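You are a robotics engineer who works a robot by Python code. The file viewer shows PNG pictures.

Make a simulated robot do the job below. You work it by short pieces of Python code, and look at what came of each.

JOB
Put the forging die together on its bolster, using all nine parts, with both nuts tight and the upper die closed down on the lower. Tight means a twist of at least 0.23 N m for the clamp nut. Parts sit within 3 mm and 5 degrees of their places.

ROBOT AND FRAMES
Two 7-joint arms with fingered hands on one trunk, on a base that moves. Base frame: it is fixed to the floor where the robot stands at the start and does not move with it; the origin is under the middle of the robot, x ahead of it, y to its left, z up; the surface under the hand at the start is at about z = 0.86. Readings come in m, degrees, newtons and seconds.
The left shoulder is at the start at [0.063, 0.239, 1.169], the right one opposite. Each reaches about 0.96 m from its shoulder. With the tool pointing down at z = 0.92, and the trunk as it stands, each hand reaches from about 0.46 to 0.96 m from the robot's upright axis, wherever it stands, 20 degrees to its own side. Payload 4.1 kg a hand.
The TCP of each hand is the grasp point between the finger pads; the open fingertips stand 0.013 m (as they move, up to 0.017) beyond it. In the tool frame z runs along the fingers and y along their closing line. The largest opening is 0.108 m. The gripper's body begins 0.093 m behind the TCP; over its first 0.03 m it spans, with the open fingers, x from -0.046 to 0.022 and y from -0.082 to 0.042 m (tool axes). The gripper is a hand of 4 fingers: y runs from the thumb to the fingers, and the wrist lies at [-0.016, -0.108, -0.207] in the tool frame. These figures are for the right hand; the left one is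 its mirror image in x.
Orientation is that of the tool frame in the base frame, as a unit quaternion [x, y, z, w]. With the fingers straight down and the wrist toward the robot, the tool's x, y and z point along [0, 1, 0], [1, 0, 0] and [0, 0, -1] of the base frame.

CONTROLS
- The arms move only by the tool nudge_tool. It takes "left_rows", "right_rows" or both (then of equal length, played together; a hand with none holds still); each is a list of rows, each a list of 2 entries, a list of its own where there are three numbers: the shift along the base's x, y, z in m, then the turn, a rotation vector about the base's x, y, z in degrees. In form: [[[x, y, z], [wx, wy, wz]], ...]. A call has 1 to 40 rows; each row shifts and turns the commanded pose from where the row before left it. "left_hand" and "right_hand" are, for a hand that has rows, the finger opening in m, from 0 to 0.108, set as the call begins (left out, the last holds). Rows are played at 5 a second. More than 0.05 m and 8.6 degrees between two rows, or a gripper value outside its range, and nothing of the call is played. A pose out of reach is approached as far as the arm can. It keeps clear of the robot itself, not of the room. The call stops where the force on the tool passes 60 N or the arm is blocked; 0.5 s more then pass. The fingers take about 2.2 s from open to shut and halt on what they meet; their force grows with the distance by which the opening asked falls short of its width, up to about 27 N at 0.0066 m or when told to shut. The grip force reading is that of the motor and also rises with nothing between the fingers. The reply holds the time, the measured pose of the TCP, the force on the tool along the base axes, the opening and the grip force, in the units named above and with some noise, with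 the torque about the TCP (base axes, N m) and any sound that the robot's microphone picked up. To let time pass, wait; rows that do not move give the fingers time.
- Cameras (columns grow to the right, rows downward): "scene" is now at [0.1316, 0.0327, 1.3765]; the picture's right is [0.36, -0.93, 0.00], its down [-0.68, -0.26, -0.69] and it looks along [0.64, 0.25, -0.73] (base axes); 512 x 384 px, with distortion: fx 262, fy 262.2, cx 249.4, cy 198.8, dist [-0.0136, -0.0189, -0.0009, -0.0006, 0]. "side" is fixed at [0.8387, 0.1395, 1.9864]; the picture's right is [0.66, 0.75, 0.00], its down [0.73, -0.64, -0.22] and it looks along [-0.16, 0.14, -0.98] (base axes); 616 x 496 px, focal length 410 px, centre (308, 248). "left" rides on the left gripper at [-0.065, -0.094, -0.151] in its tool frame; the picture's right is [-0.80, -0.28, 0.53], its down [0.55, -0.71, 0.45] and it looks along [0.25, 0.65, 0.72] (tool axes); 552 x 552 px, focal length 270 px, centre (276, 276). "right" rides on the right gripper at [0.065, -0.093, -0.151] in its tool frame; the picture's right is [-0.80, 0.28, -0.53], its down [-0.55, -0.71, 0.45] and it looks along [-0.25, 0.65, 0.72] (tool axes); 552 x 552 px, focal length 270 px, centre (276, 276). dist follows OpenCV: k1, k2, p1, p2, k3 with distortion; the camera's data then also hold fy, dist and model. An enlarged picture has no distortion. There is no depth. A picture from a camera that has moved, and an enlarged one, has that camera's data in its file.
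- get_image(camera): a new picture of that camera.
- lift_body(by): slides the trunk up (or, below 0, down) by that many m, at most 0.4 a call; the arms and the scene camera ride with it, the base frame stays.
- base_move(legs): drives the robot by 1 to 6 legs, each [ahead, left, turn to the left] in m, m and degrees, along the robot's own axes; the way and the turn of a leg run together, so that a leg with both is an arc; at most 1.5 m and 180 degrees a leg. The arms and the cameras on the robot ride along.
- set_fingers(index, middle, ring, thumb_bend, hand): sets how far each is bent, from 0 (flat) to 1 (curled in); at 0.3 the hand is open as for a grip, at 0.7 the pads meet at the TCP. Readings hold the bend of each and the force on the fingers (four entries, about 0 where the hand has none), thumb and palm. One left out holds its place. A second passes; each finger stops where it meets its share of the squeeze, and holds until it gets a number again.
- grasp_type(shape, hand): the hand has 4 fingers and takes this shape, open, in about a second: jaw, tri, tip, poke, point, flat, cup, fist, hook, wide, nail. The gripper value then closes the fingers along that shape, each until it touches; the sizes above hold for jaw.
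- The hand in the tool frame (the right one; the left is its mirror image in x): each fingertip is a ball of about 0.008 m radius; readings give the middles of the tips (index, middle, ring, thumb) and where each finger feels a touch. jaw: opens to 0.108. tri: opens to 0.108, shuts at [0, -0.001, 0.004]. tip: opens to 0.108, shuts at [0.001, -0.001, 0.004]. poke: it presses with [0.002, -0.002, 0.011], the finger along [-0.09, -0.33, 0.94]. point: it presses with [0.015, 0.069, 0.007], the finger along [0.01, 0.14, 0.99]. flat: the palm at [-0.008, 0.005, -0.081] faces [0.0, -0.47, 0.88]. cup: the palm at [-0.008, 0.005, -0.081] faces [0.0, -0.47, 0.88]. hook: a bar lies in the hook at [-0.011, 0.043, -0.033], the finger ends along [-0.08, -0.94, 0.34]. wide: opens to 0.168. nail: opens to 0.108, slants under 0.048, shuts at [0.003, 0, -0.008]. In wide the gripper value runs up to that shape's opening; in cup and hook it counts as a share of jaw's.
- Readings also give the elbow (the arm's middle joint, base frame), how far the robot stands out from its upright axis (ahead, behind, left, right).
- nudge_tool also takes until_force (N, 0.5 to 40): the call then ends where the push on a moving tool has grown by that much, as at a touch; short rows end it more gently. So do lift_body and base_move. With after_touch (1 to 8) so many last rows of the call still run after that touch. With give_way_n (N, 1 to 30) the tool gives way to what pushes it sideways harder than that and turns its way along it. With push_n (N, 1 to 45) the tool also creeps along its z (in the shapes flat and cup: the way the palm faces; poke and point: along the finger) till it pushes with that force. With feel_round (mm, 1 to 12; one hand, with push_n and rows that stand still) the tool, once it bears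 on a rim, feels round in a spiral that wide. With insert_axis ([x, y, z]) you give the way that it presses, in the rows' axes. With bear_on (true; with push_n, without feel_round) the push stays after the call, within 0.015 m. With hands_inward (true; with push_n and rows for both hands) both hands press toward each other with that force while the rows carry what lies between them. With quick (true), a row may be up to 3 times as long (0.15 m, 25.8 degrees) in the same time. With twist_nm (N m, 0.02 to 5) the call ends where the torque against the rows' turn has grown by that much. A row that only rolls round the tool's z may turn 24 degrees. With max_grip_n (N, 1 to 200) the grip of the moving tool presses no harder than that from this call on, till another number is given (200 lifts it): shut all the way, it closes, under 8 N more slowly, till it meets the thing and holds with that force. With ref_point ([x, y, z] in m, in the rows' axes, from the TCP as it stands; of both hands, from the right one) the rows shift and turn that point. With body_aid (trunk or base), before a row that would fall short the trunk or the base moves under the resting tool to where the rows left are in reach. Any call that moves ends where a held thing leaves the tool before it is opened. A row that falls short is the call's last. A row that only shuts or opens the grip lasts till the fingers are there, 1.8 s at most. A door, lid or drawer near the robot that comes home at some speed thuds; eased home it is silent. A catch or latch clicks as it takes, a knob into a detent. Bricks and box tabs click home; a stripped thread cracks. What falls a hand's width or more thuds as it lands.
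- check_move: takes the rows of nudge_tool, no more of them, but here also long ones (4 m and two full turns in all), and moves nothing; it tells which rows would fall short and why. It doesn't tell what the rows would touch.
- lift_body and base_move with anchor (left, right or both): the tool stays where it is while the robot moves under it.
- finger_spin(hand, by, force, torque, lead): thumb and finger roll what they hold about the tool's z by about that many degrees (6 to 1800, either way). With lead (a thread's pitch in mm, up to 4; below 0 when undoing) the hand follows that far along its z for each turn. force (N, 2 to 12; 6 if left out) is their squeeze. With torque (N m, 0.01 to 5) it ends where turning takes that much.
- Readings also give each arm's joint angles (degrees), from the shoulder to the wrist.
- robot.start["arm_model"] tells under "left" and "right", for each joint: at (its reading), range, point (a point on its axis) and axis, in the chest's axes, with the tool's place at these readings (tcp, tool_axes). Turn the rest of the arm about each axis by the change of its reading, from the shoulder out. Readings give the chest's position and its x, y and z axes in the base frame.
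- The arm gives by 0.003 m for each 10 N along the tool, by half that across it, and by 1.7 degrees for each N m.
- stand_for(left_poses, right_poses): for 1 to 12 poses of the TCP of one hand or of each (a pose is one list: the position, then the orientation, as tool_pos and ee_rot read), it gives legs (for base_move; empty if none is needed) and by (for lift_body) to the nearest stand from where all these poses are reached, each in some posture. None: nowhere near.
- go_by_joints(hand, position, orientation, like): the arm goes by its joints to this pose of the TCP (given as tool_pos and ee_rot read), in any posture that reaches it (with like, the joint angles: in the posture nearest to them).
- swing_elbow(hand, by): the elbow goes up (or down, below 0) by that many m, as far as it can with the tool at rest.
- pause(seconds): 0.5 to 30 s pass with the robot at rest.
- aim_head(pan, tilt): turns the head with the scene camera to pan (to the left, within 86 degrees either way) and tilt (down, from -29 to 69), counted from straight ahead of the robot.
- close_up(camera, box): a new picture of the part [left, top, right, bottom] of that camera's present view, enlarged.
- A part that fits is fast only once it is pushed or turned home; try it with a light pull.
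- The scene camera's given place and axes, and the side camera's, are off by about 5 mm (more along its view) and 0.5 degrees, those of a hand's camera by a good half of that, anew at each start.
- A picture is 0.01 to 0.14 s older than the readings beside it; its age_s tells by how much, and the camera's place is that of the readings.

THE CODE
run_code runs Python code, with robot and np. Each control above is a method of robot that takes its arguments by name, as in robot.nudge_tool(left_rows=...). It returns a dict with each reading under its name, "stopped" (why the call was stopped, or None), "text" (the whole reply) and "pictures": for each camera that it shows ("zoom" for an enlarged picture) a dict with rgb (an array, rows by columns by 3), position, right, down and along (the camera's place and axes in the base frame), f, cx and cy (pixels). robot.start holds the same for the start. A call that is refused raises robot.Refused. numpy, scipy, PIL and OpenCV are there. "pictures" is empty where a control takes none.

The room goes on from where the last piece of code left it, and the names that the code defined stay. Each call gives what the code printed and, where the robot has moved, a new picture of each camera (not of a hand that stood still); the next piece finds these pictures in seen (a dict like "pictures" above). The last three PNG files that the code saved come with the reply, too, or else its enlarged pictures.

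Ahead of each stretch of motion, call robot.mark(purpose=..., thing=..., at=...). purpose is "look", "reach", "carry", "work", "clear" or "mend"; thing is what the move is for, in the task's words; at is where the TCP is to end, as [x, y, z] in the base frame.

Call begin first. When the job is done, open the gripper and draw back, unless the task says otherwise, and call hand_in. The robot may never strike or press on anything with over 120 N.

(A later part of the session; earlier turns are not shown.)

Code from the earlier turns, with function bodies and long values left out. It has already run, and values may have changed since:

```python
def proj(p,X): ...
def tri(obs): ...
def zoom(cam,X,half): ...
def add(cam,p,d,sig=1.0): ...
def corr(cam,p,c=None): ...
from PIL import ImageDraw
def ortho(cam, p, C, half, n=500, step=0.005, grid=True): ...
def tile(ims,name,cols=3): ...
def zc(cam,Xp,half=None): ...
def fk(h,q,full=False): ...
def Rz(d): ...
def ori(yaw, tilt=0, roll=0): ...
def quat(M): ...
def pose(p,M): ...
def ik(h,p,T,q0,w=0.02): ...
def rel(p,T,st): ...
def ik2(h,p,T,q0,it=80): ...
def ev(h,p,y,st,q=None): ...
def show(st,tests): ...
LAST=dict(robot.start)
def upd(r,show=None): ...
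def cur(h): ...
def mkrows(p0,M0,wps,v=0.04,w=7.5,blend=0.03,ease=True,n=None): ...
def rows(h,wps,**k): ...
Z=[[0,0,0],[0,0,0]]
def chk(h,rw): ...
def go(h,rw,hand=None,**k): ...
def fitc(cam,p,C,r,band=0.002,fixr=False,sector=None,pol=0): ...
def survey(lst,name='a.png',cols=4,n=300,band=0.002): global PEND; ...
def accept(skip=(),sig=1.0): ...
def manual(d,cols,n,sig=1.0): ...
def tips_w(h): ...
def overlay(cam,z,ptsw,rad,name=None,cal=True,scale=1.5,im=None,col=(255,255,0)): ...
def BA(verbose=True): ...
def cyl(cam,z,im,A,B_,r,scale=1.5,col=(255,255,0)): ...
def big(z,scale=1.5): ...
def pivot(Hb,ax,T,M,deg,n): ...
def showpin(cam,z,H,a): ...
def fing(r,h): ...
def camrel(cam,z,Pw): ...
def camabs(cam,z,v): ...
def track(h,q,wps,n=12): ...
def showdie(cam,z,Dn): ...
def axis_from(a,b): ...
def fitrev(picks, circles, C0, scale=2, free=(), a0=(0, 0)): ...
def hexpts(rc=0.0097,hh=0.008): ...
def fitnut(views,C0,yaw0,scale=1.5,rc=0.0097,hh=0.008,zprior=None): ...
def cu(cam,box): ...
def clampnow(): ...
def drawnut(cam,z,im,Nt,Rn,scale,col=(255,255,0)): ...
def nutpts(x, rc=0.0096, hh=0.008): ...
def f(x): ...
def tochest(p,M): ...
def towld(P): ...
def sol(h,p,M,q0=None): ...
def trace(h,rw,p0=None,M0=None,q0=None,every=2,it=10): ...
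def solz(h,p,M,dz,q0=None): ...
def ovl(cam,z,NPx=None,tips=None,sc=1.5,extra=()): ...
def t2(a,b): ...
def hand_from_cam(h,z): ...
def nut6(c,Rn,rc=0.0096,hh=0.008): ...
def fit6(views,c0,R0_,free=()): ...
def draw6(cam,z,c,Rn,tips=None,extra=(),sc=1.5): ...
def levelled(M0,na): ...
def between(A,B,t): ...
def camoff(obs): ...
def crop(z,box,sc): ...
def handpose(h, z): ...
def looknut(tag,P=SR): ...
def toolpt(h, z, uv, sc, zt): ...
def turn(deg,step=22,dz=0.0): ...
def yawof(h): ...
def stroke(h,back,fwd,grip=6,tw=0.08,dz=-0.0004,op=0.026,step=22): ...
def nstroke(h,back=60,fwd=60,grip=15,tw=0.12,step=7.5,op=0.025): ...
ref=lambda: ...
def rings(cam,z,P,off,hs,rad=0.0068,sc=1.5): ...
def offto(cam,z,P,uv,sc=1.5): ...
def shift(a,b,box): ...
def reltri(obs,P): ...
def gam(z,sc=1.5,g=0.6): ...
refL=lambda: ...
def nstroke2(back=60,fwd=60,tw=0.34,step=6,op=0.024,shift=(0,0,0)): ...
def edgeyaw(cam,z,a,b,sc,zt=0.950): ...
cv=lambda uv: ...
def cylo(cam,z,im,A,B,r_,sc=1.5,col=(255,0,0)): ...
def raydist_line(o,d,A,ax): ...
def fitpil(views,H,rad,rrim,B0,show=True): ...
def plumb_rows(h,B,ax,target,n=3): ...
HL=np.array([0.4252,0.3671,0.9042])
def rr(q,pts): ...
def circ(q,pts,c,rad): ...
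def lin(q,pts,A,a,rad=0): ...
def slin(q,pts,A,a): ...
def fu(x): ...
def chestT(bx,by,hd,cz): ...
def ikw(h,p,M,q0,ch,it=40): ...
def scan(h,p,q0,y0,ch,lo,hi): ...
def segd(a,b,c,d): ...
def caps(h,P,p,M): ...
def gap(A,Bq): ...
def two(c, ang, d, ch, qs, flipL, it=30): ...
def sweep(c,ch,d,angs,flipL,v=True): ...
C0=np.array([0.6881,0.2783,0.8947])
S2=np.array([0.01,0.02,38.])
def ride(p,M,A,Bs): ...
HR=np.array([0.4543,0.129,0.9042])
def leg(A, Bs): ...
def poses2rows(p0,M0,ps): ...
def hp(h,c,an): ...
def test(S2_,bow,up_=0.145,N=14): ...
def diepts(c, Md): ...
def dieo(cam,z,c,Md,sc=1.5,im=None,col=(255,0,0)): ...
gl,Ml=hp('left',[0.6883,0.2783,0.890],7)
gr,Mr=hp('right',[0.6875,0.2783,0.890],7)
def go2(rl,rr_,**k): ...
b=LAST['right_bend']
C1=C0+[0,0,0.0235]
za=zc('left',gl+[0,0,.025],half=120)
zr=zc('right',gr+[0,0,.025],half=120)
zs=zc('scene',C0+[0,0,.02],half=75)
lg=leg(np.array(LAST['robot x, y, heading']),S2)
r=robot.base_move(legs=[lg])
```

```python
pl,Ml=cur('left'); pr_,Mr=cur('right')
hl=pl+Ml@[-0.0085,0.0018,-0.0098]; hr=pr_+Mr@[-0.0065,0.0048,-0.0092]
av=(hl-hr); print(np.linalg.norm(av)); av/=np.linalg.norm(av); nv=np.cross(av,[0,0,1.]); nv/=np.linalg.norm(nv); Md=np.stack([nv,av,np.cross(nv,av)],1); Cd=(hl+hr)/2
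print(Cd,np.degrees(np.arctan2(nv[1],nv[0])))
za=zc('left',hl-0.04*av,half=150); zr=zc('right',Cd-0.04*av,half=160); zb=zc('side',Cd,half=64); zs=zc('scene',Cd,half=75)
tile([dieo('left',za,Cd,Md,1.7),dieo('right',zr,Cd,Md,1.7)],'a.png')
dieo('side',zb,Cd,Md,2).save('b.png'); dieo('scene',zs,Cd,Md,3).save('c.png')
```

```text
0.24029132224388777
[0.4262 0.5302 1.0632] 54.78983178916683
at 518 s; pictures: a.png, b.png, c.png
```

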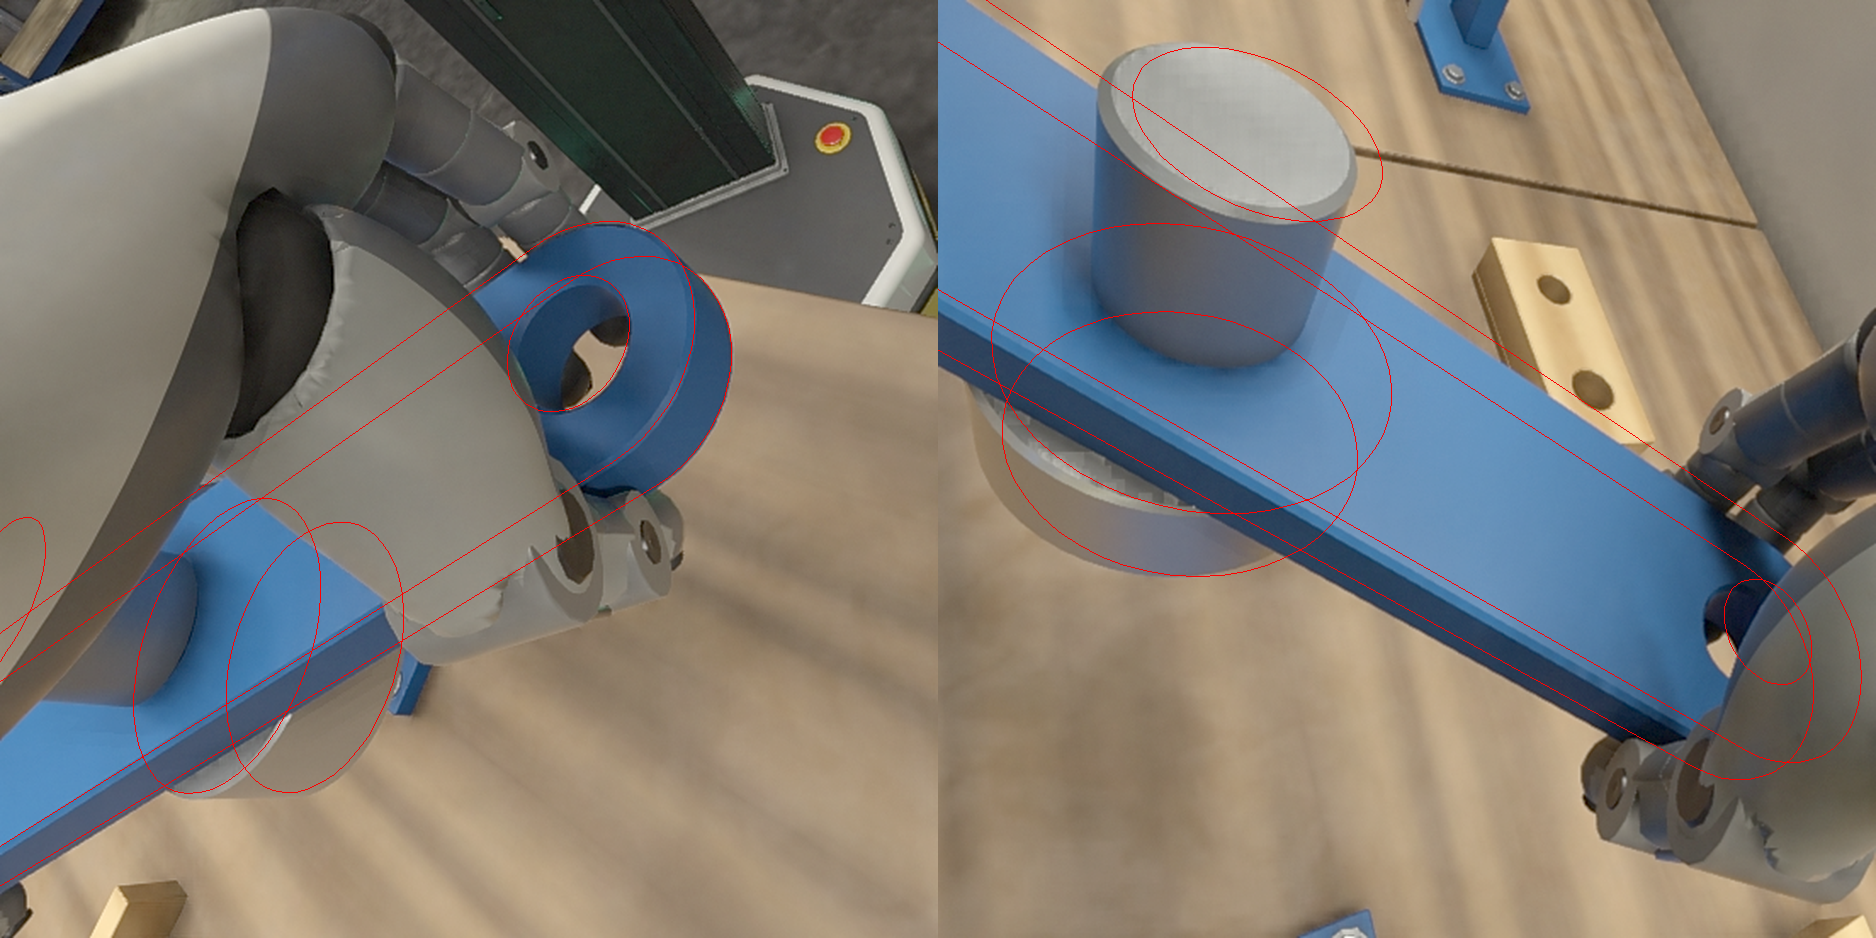

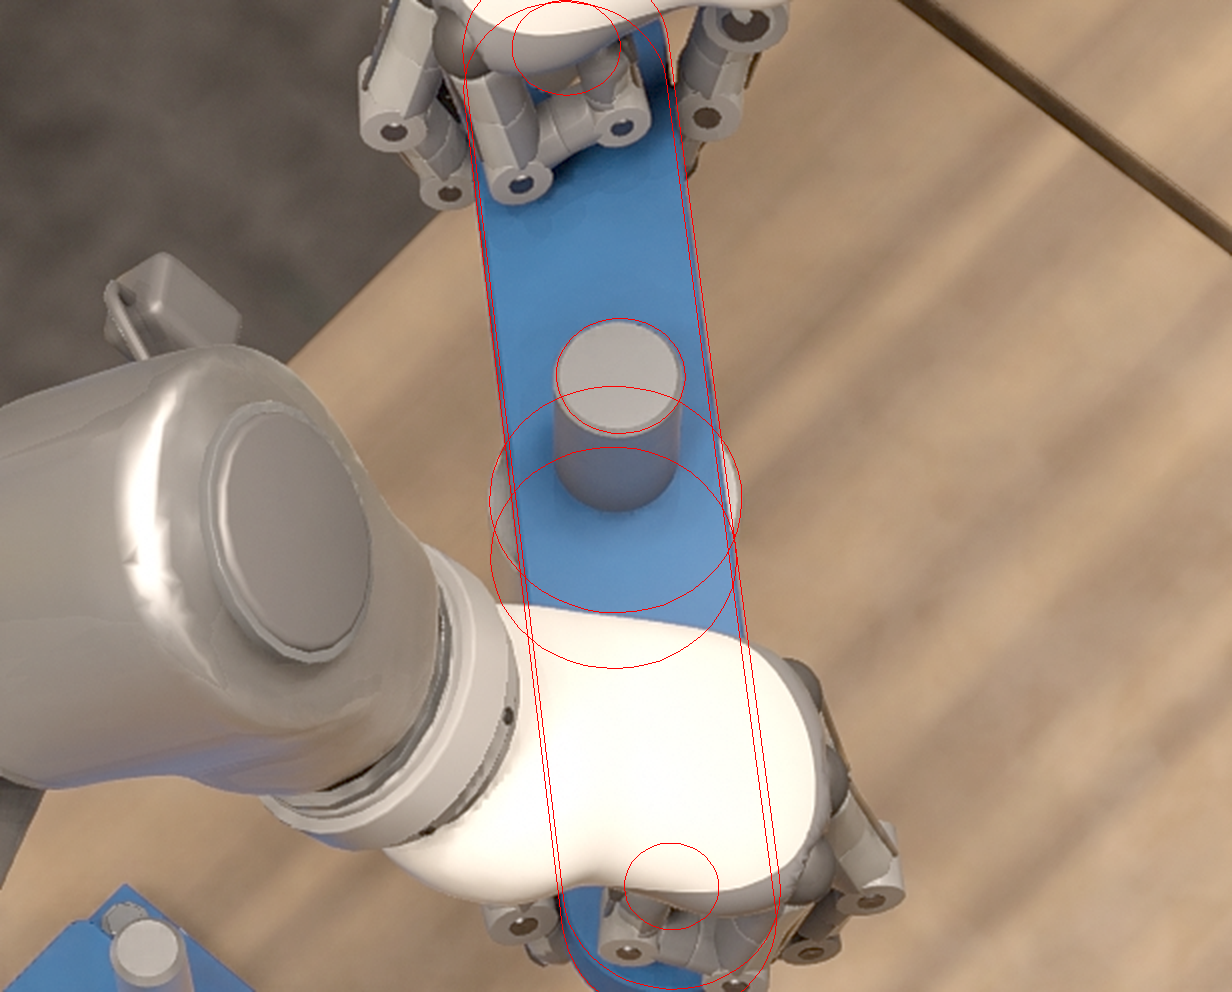

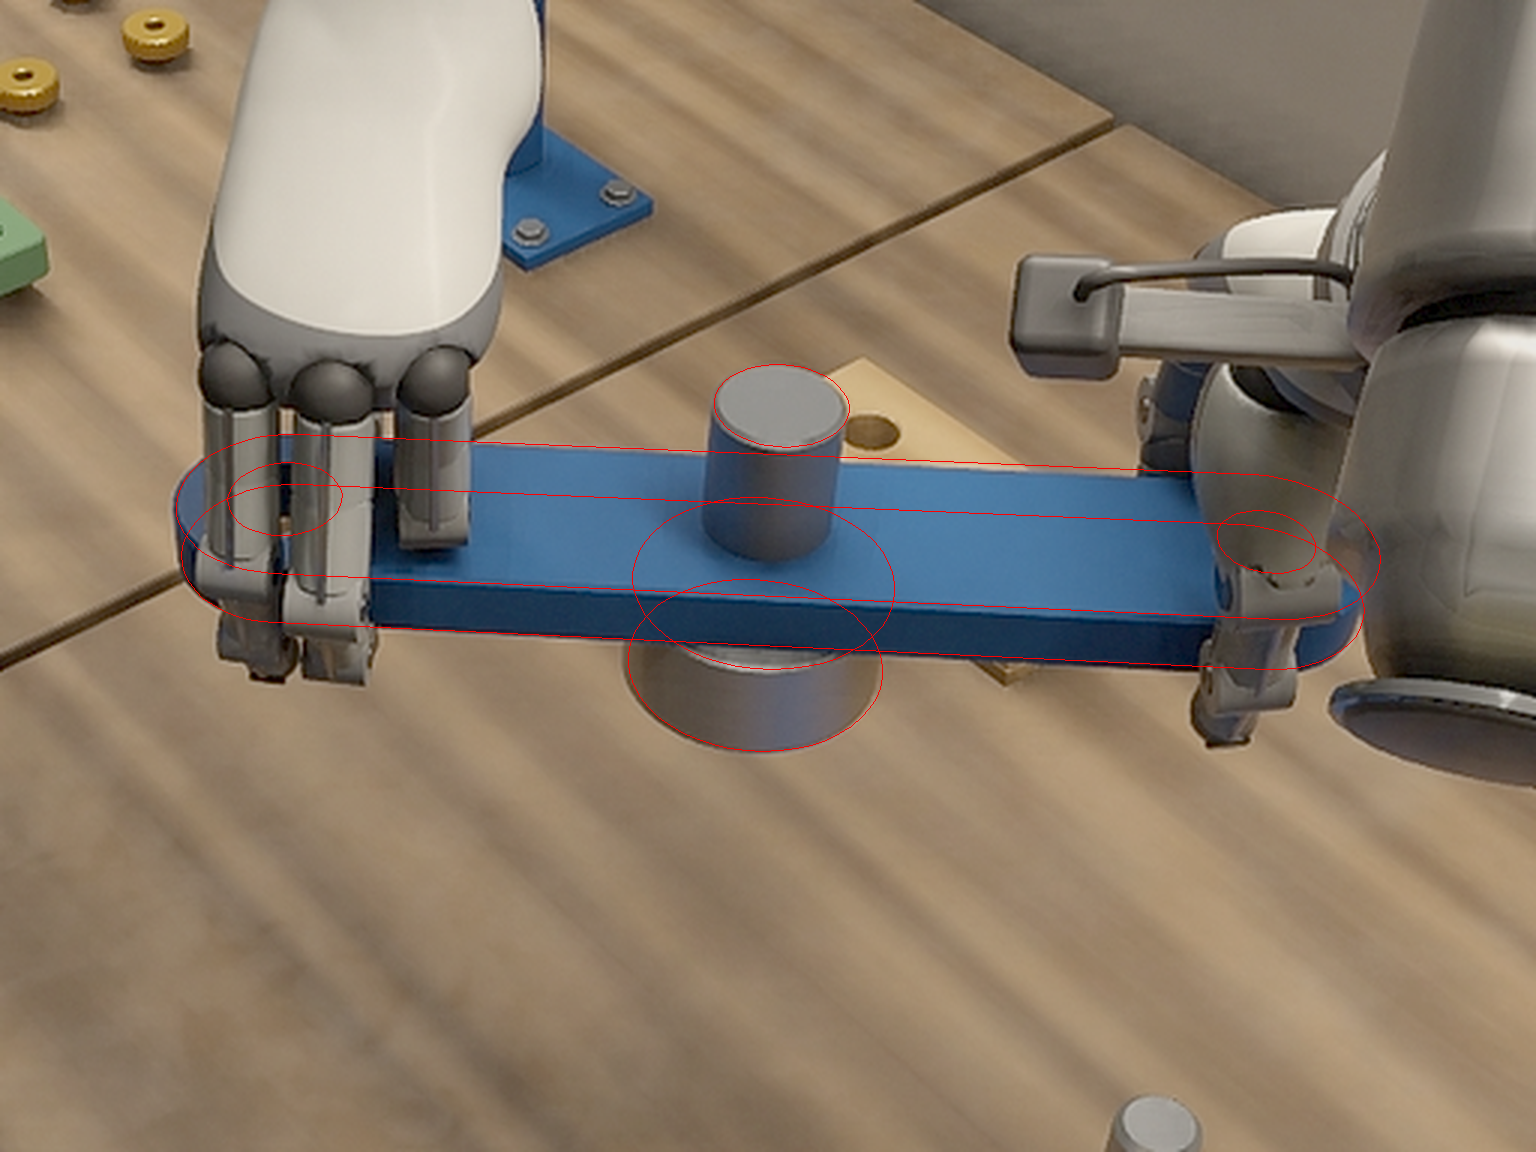

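```python
CE=np.r_[(HL+HR)[:2]/2,1.056]; angE=np.degrees(np.arctan2(*(HR-HL)[[1,0]]))-90+360; print(angE)
Cd0=Cd+np.array([-0.0003,-0.0005,0]); ang0=54.8
P0={h:cur(h) for h in ('left','right')}
def diepath(t,bow=0.045):
    c=Cd0+(CE-Cd0)*t+bow*np.sin(np.pi*t)*(Rz(38)@np.array([1.,0,0])); c[2]=Cd0[2]+(CE[2]-Cd0[2])*max(0,(t-0.85)/0.15)
    return c,(angE-ang0)*t
def turnrows(ts):
    out={}
    for h in P0:
        ps=[]
        for t in ts:
            c,da=diepath(t); ps.append((c+Rz(da)@(P0[h][0]-Cd0),Rz(da)@P0[h][1]))
        out[h]=poses2rows(*ps[0],ps[1:])
    return out['left'],out['right']
def eased(t0,t1,n):
    w=np.ones(n); w[:3]=[.25,.55,.85]; w[-3:]=[.85,.55,.25]; return t0+(t1-t0)*np.r_[0,np.cumsum(w)]/w.sum()
rl,rr_=turnrows(eased(0,1,28))
dn=[[[0,0,-0.035],[0,0,0]]]*2
print(robot.check_move(left_rows=rl+dn,right_rows=rr_+dn)['text'])
trace('left',rl,every=3); trace('right',rr_,every=3)
print(np.max([np.linalg.norm(x[0]) for x in rl+rr_]))
```

```text
186.96799330160627
every row is in reach
left fingertips at the last pose, as now bent (base frame): [[0.475, 0.129, 0.973], [0.467, 0.147, 0.973], [0.443, 0.164, 1.048], [0.424, 0.135, 0.975]]
right fingertips at the last pose, as now bent (base frame): [[0.402, 0.348, 0.973], [0.404, 0.367, 0.972], [0.432, 0.389, 1.047], [0.452, 0.364, 0.975]]
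0 [  81.   52.  -78.   80.  126. -101. -118.] e0.0 m14 elb [0.08 0.62 1.33] wr [0.41 0.67 1.26]
3 [  82.   55.  -80.   89.  131.  -90. -104.] e0.0 m25 elb [0.06 0.63 1.34] wr [0.39 0.65 1.26]
6 [ 81.  59. -79. 100. 131. -75. -85.] e0.0 m33 elb [0.04 0.63 1.35] wr [0.37 0.6  1.26]
9 [ 82.  60. -81. 112. 125. -59. -64.] e0.0 m32 elb [0.03 0.63 1.35] wr [0.35 0.55 1.26]
12 [ 85.  59. -87. 123. 110. -42. -34.] e0.0 m21 elb [0.04 0.63 1.37] wr [0.33 0.49 1.26]
15 [ 87.  55. -94. 132.  76. -33.  11.] e0.0 m12 elb [0.07 0.62 1.37] wr [0.32 0.41 1.26]
18 [ 81.  46. -89. 134.  50. -48.  47.] e0.0 m10 elb [0.11 0.61 1.31] wr [0.32 0.34 1.26]
21 [ 79.  34. -87. 134.  40. -66.  70.] e0.0 m10 elb [0.17 0.57 1.28] wr [0.32 0.26 1.26]
24 [ 80.  21. -87. 130.  37. -82.  89.] e0.0 m14 elb [0.23 0.51 1.26] wr [0.33 0.18 1.26]
27 [ 82.  15. -87. 127.  37. -89.  98.] e0.0 m17 elb [0.26 0.47 1.26] wr [0.34 0.14 1.25]
0 [ 77.  34. -79. 105.  45. -72.  77.] e0.0 m39 elb [0.59 0.04 1.27] wr [0.47 0.36 1.26]
3 [ 77.  37. -78. 101.  51. -61.  61.] e0.0 m43 elb [0.59 0.02 1.28] wr [0.52 0.36 1.26]
6 [ 79.  39. -79.  95.  64. -50.  37.] e0.0 m49 elb [0.6  0.02 1.29] wr [0.57 0.36 1.26]
9 [ 80.  38. -77.  88.  83. -46.   8.] e0.0 m56 elb [0.59 0.03 1.3 ] wr [0.61 0.37 1.26]
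12 [ 80.  35. -72.  81.  98. -52. -19.] e0.0 m58 elb [0.59 0.04 1.29] wr [0.63 0.38 1.26]
15 [ 79.  33. -68.  76. 106. -61. -39.] e0.0 m54 elb [0.58 0.06 1.28] wr [0.64 0.39 1.26]
18 [ 78.  31. -65.  76. 111. -70. -53.] e0.0 m45 elb [0.58 0.06 1.28] wr [0.63 0.4  1.26]
21 [ 78.  31. -64.  80. 114. -77. -63.] e0.0 m38 elb [0.58 0.06 1.27] wr [0.6  0.4  1.26]
24 [ 77.  32. -64.  88. 116. -82. -70.] e0.0 m33 elb [0.58 0.05 1.27] wr [0.56 0.4  1.26]
27 [ 77.  33. -65.  94. 118. -84. -74.] e0.0 m31 elb [0.58 0.05 1.27] wr [0.54 0.39 1.25]
0.020749463632673094
at 518 s; pictures: scene, side
```

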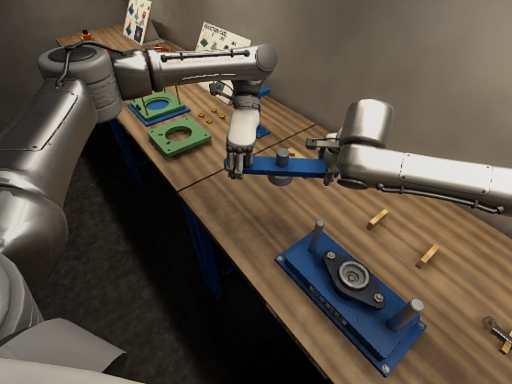

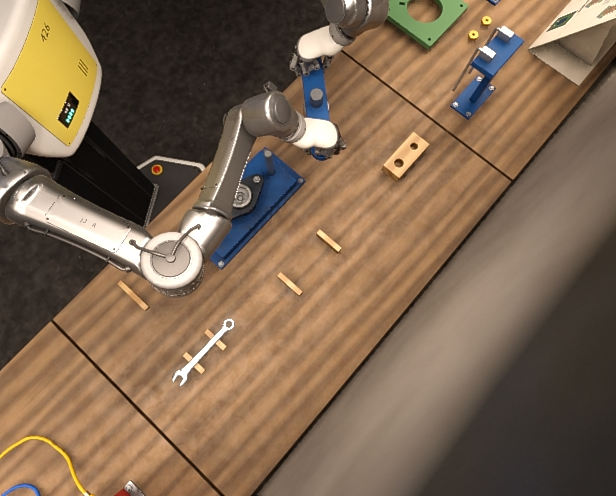

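```python
rl,rr_=turnrows(eased(0,0.72,26))
r=go2(rl,rr_); print(r['chest position'],r['left_elbow'],r['right_elbow'])
pl,Ml=cur('left'); pr_,Mr=cur('right'); print(np.linalg.norm(pl-pr_))
c,da=diepath(0.72); print('plan',[np.round(c+Rz(da)@(P0[h][0]-Cd0),4) for h in P0])
```

```text
t 524.1 stop None left pos [0.4035, 0.2527, 1.0555] yaw -31.3 z [-0.004 -0.005 -1.   ] F [-0.7, -0.7, -14.0] M [0.06, 0.12, 0.06] open 0.0331 grip 20.0 q [78.5, 43.0, -85.6, 134.9, 48.7, -53.5, 50.2]
t 524.1 stop None right pos [0.5222, 0.4417, 1.054] yaw 148.3 z [-0.003 -0.002 -1.   ] F [0.5, 0.1, -14.7] M [-0.11, -0.18, -0.05] open 0.0377 grip 17.2 q [78.1, 32.0, -64.8, 77.5, 111.9, -71.0, -55.0]
{'finger forces': [13.2, 9.8, 0.1, 0.0, 19.2, 0.0], 'fingertips': [[-0.0088, 0.024, 0.0043], [0.0087, 0.0183, 0.0028], [0.0278, -0.0038, -0.0706], [0.0015, -0.0245, 0.0026]], 'touch': [[-0.0103, 0.0293, -0.0094], [0.0076, 0.0286, -0.0104], None, [0.0008, -0.0246, -0.0105]]}
{'finger forces': [9.9, 8.2, 0.0, 0.1, 15.4, 0.1], 'fingertips': [[0.0113, 0.0285, 0.004], [-0.0096, 0.0221, 0.0026], [-0.0269, -0.0057, -0.0712], [-0.0014, -0.0237, 0.0027]], 'touch': [[0.0121, 0.032, -0.0096], [-0.0089, 0.03, -0.0078], None, [-0.001, -0.0225, -0.0085]]}
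[0.0182, 0.0245, 1.3052] [0.1169, 0.5983, 1.2958] [0.5729, 0.057, 1.2808]
0.2231881269243505
plan [array([0.4054, 0.2527, 1.0531]), array([0.5235, 0.4444, 1.0544])]
at 524 s; pictures: scene, right, left, side
```

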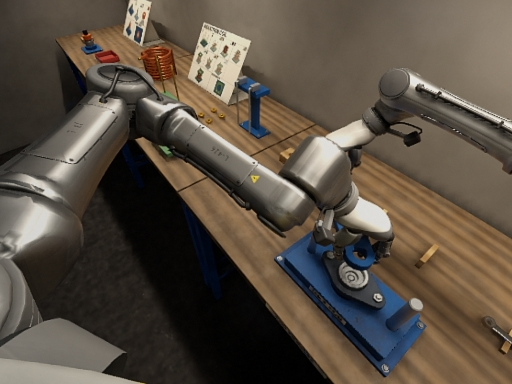

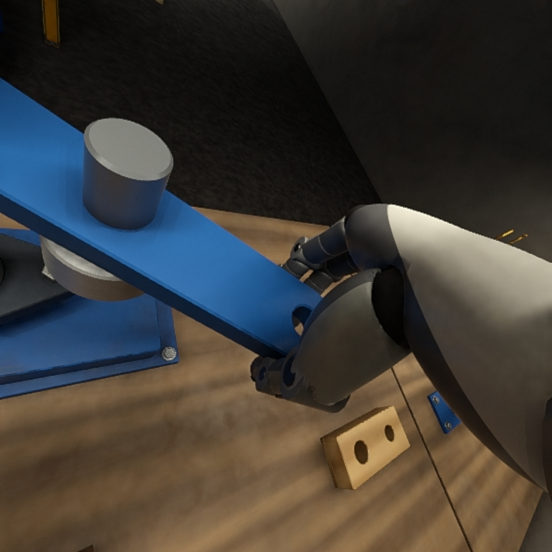

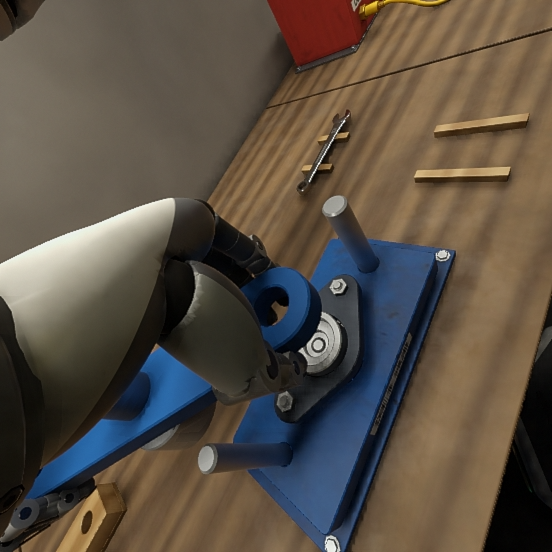

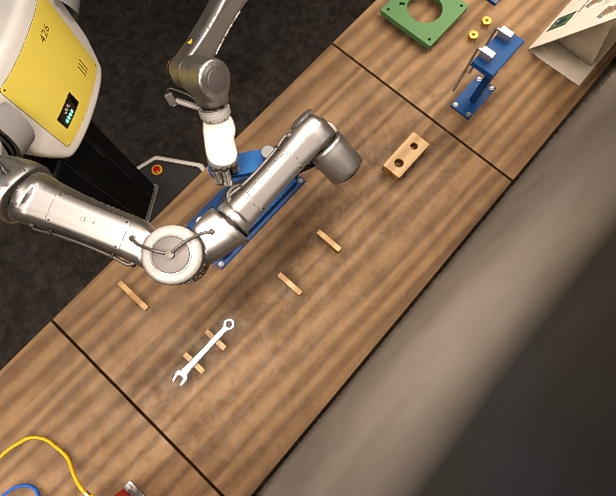

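```python
rl,rr_=turnrows(eased(0.72,1,13))
print(robot.check_move(left_rows=rl+dn,right_rows=rr_+dn)['text'][:200])
r=go2(rl+[Z],rr_+[Z]); print(r['chest position'],r['left_elbow'],r['right_elbow'])
def dienow():
    pl,Ml=cur('left'); pr_,Mr=cur('right')
    hl=pl+Ml@[-0.0085,0.0018,-0.0098]; hr=pr_+Mr@[-0.0065,0.0048,-0.0092]
    av=(hl-hr); av/=np.linalg.norm(av); nv=np.cross(av,[0,0,1.]); nv/=np.linalg.norm(nv); return (hl+hr)/2,np.stack([nv,av,np.cross(nv,av)],1),hl,hr
Cd,Md,hl,hr=dienow(); print(np.round((hl-HR)*1000,1),np.round((hr-HL)*1000,1))
```

```text
every row is in reach
left fingertips at the last pose, as now bent (base frame): [[0.475, 0.13, 0.973], [0.467, 0.147, 0.974], [0.443, 0.164, 1.048], [0.425, 0.136, 0.975]]
right fingertips at the la
t 528.1 stop None left pos [0.4497, 0.1354, 1.0465] yaw 5.7 z [ 0.    -0.003 -1.   ] F [0.0, 0.3, -14.3] M [-0.05, 0.15, -0.02] open 0.0331 grip 20.0 q [78.8, 14.0, -85.1, 126.6, 36.3, -91.2, 95.7]
t 528.1 stop None right pos [0.4281, 0.3601, 1.0474] yaw -174.4 z [-0.004 -0.007 -1.   ] F [-0.1, 0.0, -15.0] M [-0.01, -0.21, -0.04] open 0.0377 grip 16.8 q [76.0, 32.9, -65.0, 93.9, 117.5, -84.3, -73.4]
{'finger forces': [14.5, 8.3, 0.0, 0.0, 19.2, 0.0], 'fingertips': [[-0.0088, 0.024, 0.0043], [0.0103, 0.0174, 0.0027], [0.0278, -0.0038, -0.0706], [0.0015, -0.0245, 0.0026]], 'touch': [[-0.0097, 0.0288, -0.0097], [0.0091, 0.0283, -0.0105], None, [0.0019, -0.0253, -0.0109]]}
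{'finger forces': [9.9, 8.3, 0.0, 0.1, 15.2, 0.0], 'fingertips': [[0.0113, 0.0285, 0.004], [-0.0096, 0.0221, 0.0026], [-0.0269, -0.0057, -0.0712], [-0.0014, -0.0237, 0.0027]], 'touch': [[0.0121, 0.0316, -0.0101], [-0.0094, 0.0303, -0.0082], None, [-0.0009, -0.0222, -0.0089]]}
[0.0181, 0.0234, 1.3071] [0.2439, 0.4689, 1.2408] [0.5763, 0.0454, 1.2701]
[ -2.   -1.9 152.1] [ -2.5  -0.9 152.4]
at 528 s; pictures: scene, right, left, side
```

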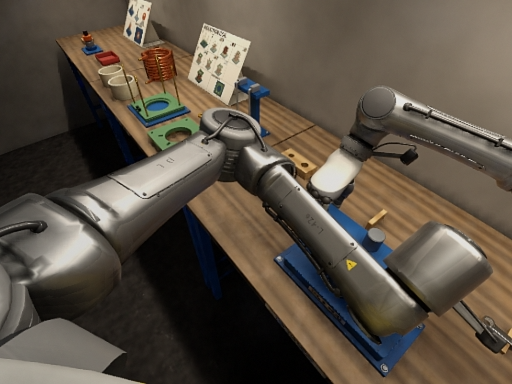

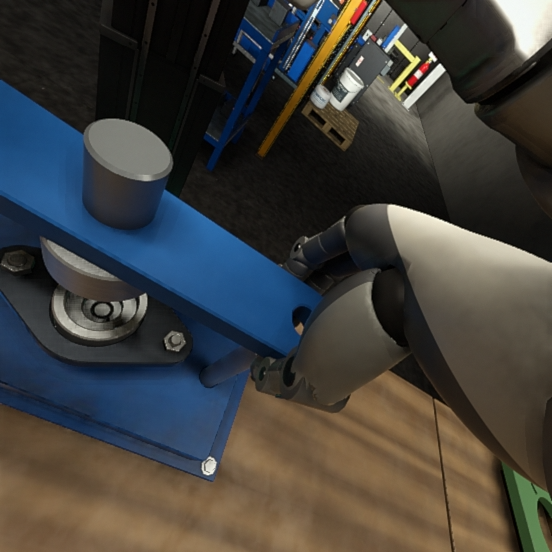

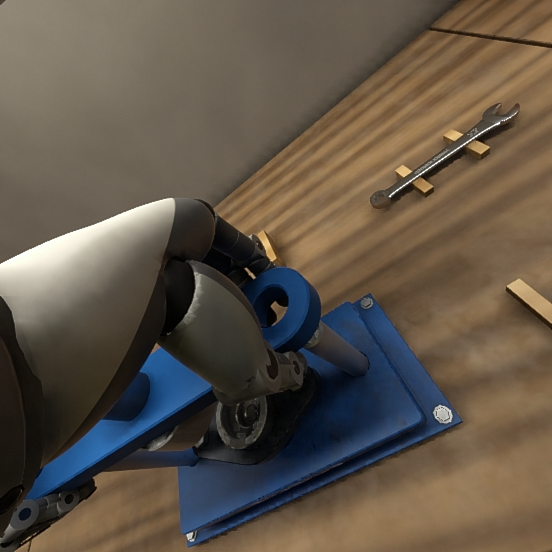

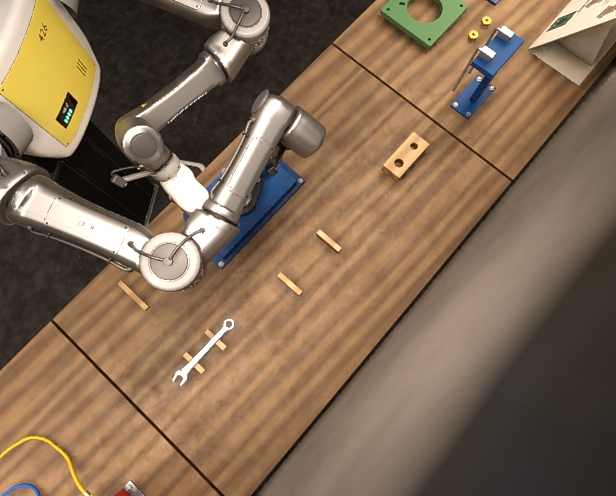

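```python
def bolo(cam,z,im,sc):
    for H_,rad in ((HL,0.010),(HR,0.0125)):
        cylo(cam,z,im,H_,H_+[0,0,0.116],rad,sc,col=(0,255,0))
    q=corr(cam,z); d=ImageDraw.Draw(im); t=np.linspace(0,6.283,60)
    for c_,r_ in (([0.4397,0.248,0.9563],0.031),([0.4319,0.3135,0.9533],0.004),([0.4476,0.1825,0.9533],0.004)):
        d.line([tuple(a) for a in proj(q,np.c_[c_[0]+r_*np.cos(t),c_[1]+r_*np.sin(t),0*t+c_[2]])*sc-.5],fill=(0,255,0))
    return im
L1=cu('left',[230,240,400,410]); L2=cu('left',[20,330,280,552]); R1=cu('right',[150,230,350,430]); R2=cu('right',[0,110,230,380])
for n,(cam,z) in zip('abc',(('left',L1),('left',L2),('right',R1))):
    im=gam(z,2,0.5); bolo(cam,z,dieo(cam,z,Cd,Md,2,im=im),2).save(n+'.png')
print([(np.round(z['position'],4),z['rgb'].shape,z['f']) for z in (L1,L2,R1,R2)])
```

```text
[(array([0.363 , 0.0621, 1.1989]), (552, 552, 3), 875.4), (array([0.363 , 0.0621, 1.1989]), (552, 552, 3), 572.4), (array([0.5273, 0.3057, 1.1984]), (552, 552, 3), 744.1), (array([0.5273, 0.3057, 1.1984]), (552, 552, 3), 551.2)]
at 528 s; pictures: a.png, b.png, c.png
```

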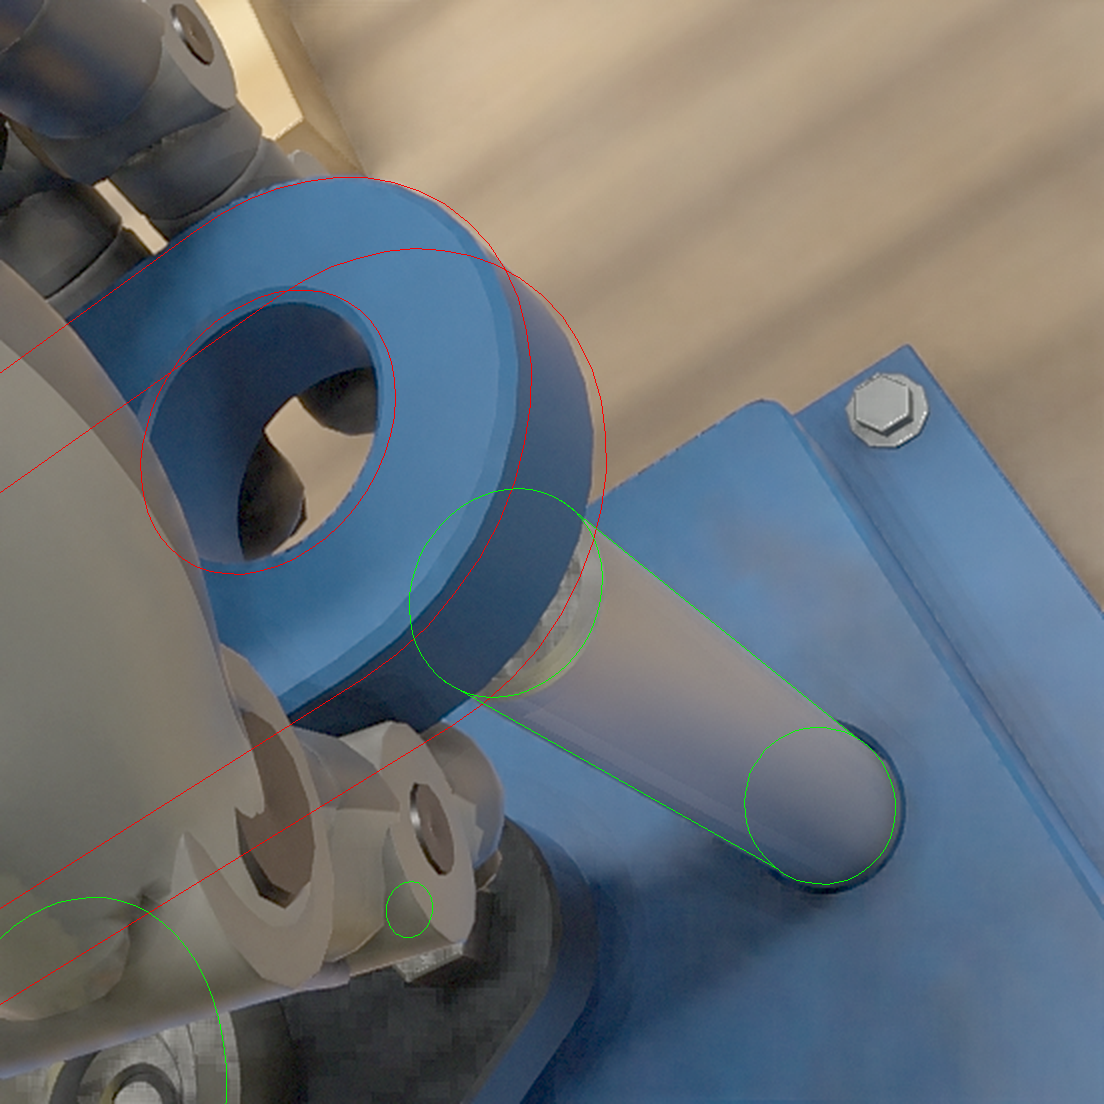

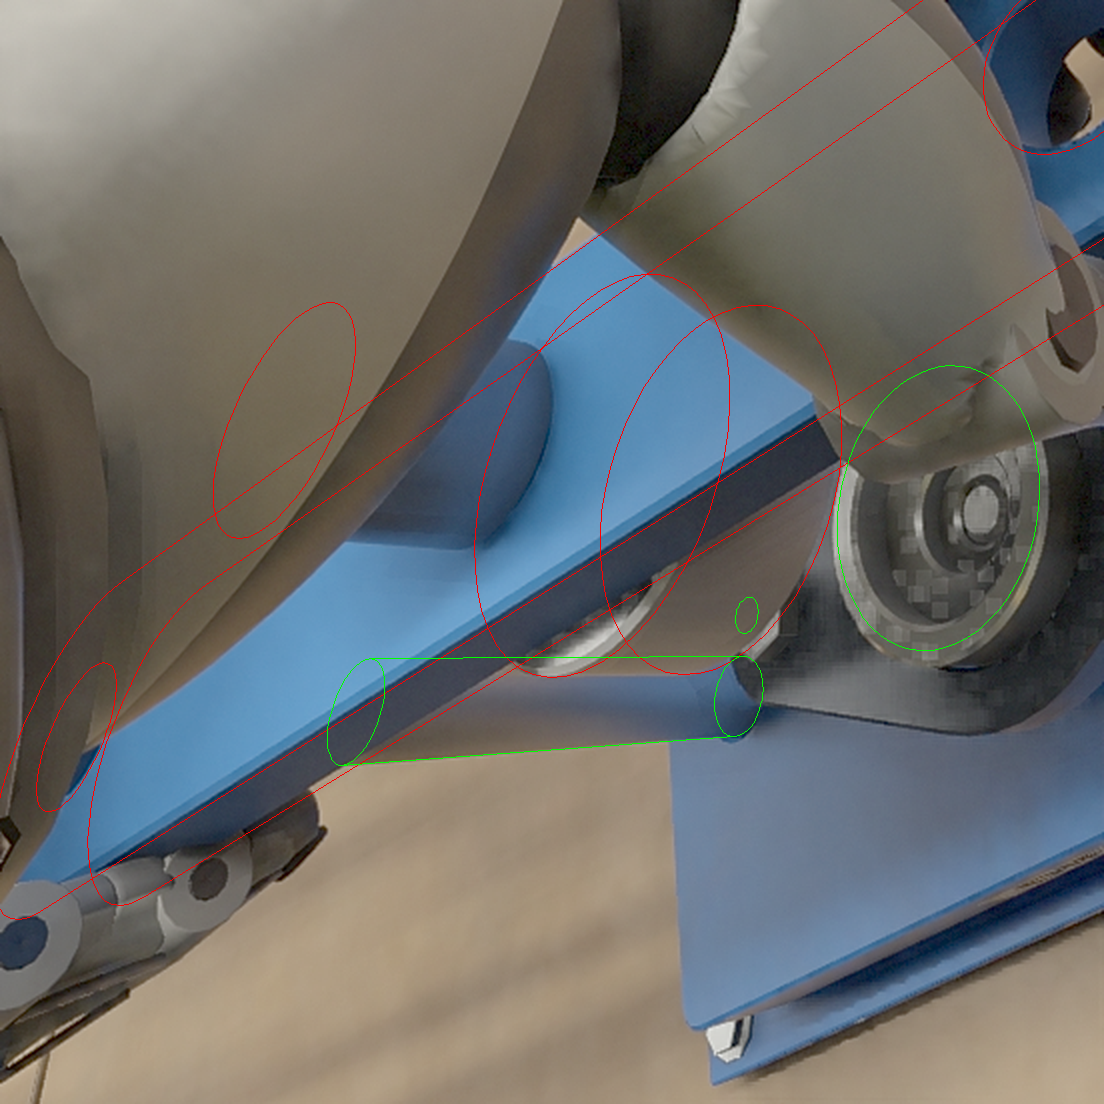

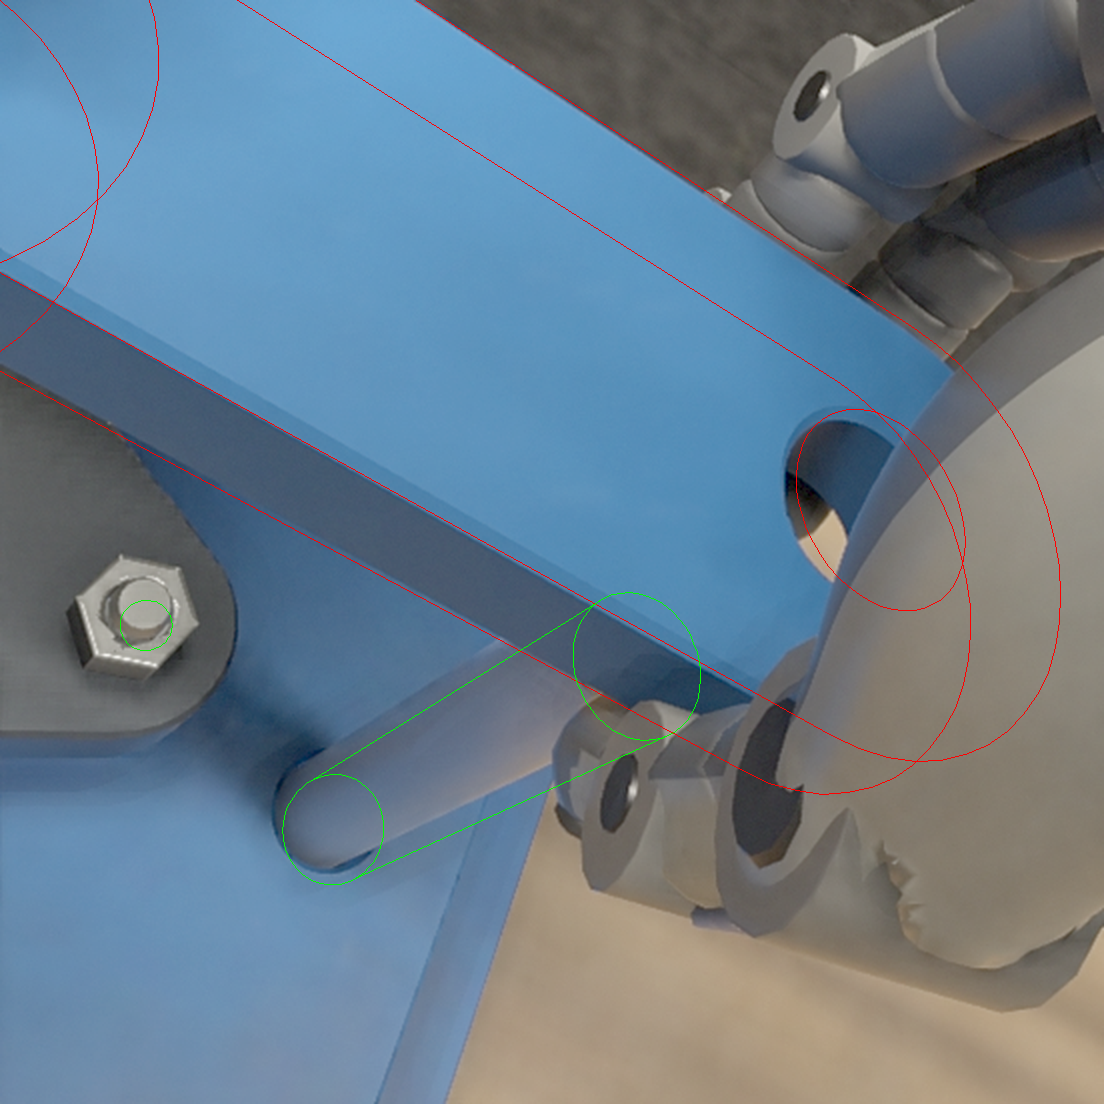

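```python
R2=cu('right',[0,100,260,360]); R3=cu('right',[0,230,260,490])
gam(R2,2,0.5).save('a.png'); gam(R3,2,0.5).save('b.png'); gam(L1,2,0.5).save('c.png')
print(R2['position'],R3['position'])
```

```text
[0.5273 0.3057 1.1984] [0.5273 0.3057 1.1984]
at 528 s; pictures: a.png, b.png, c.png
```

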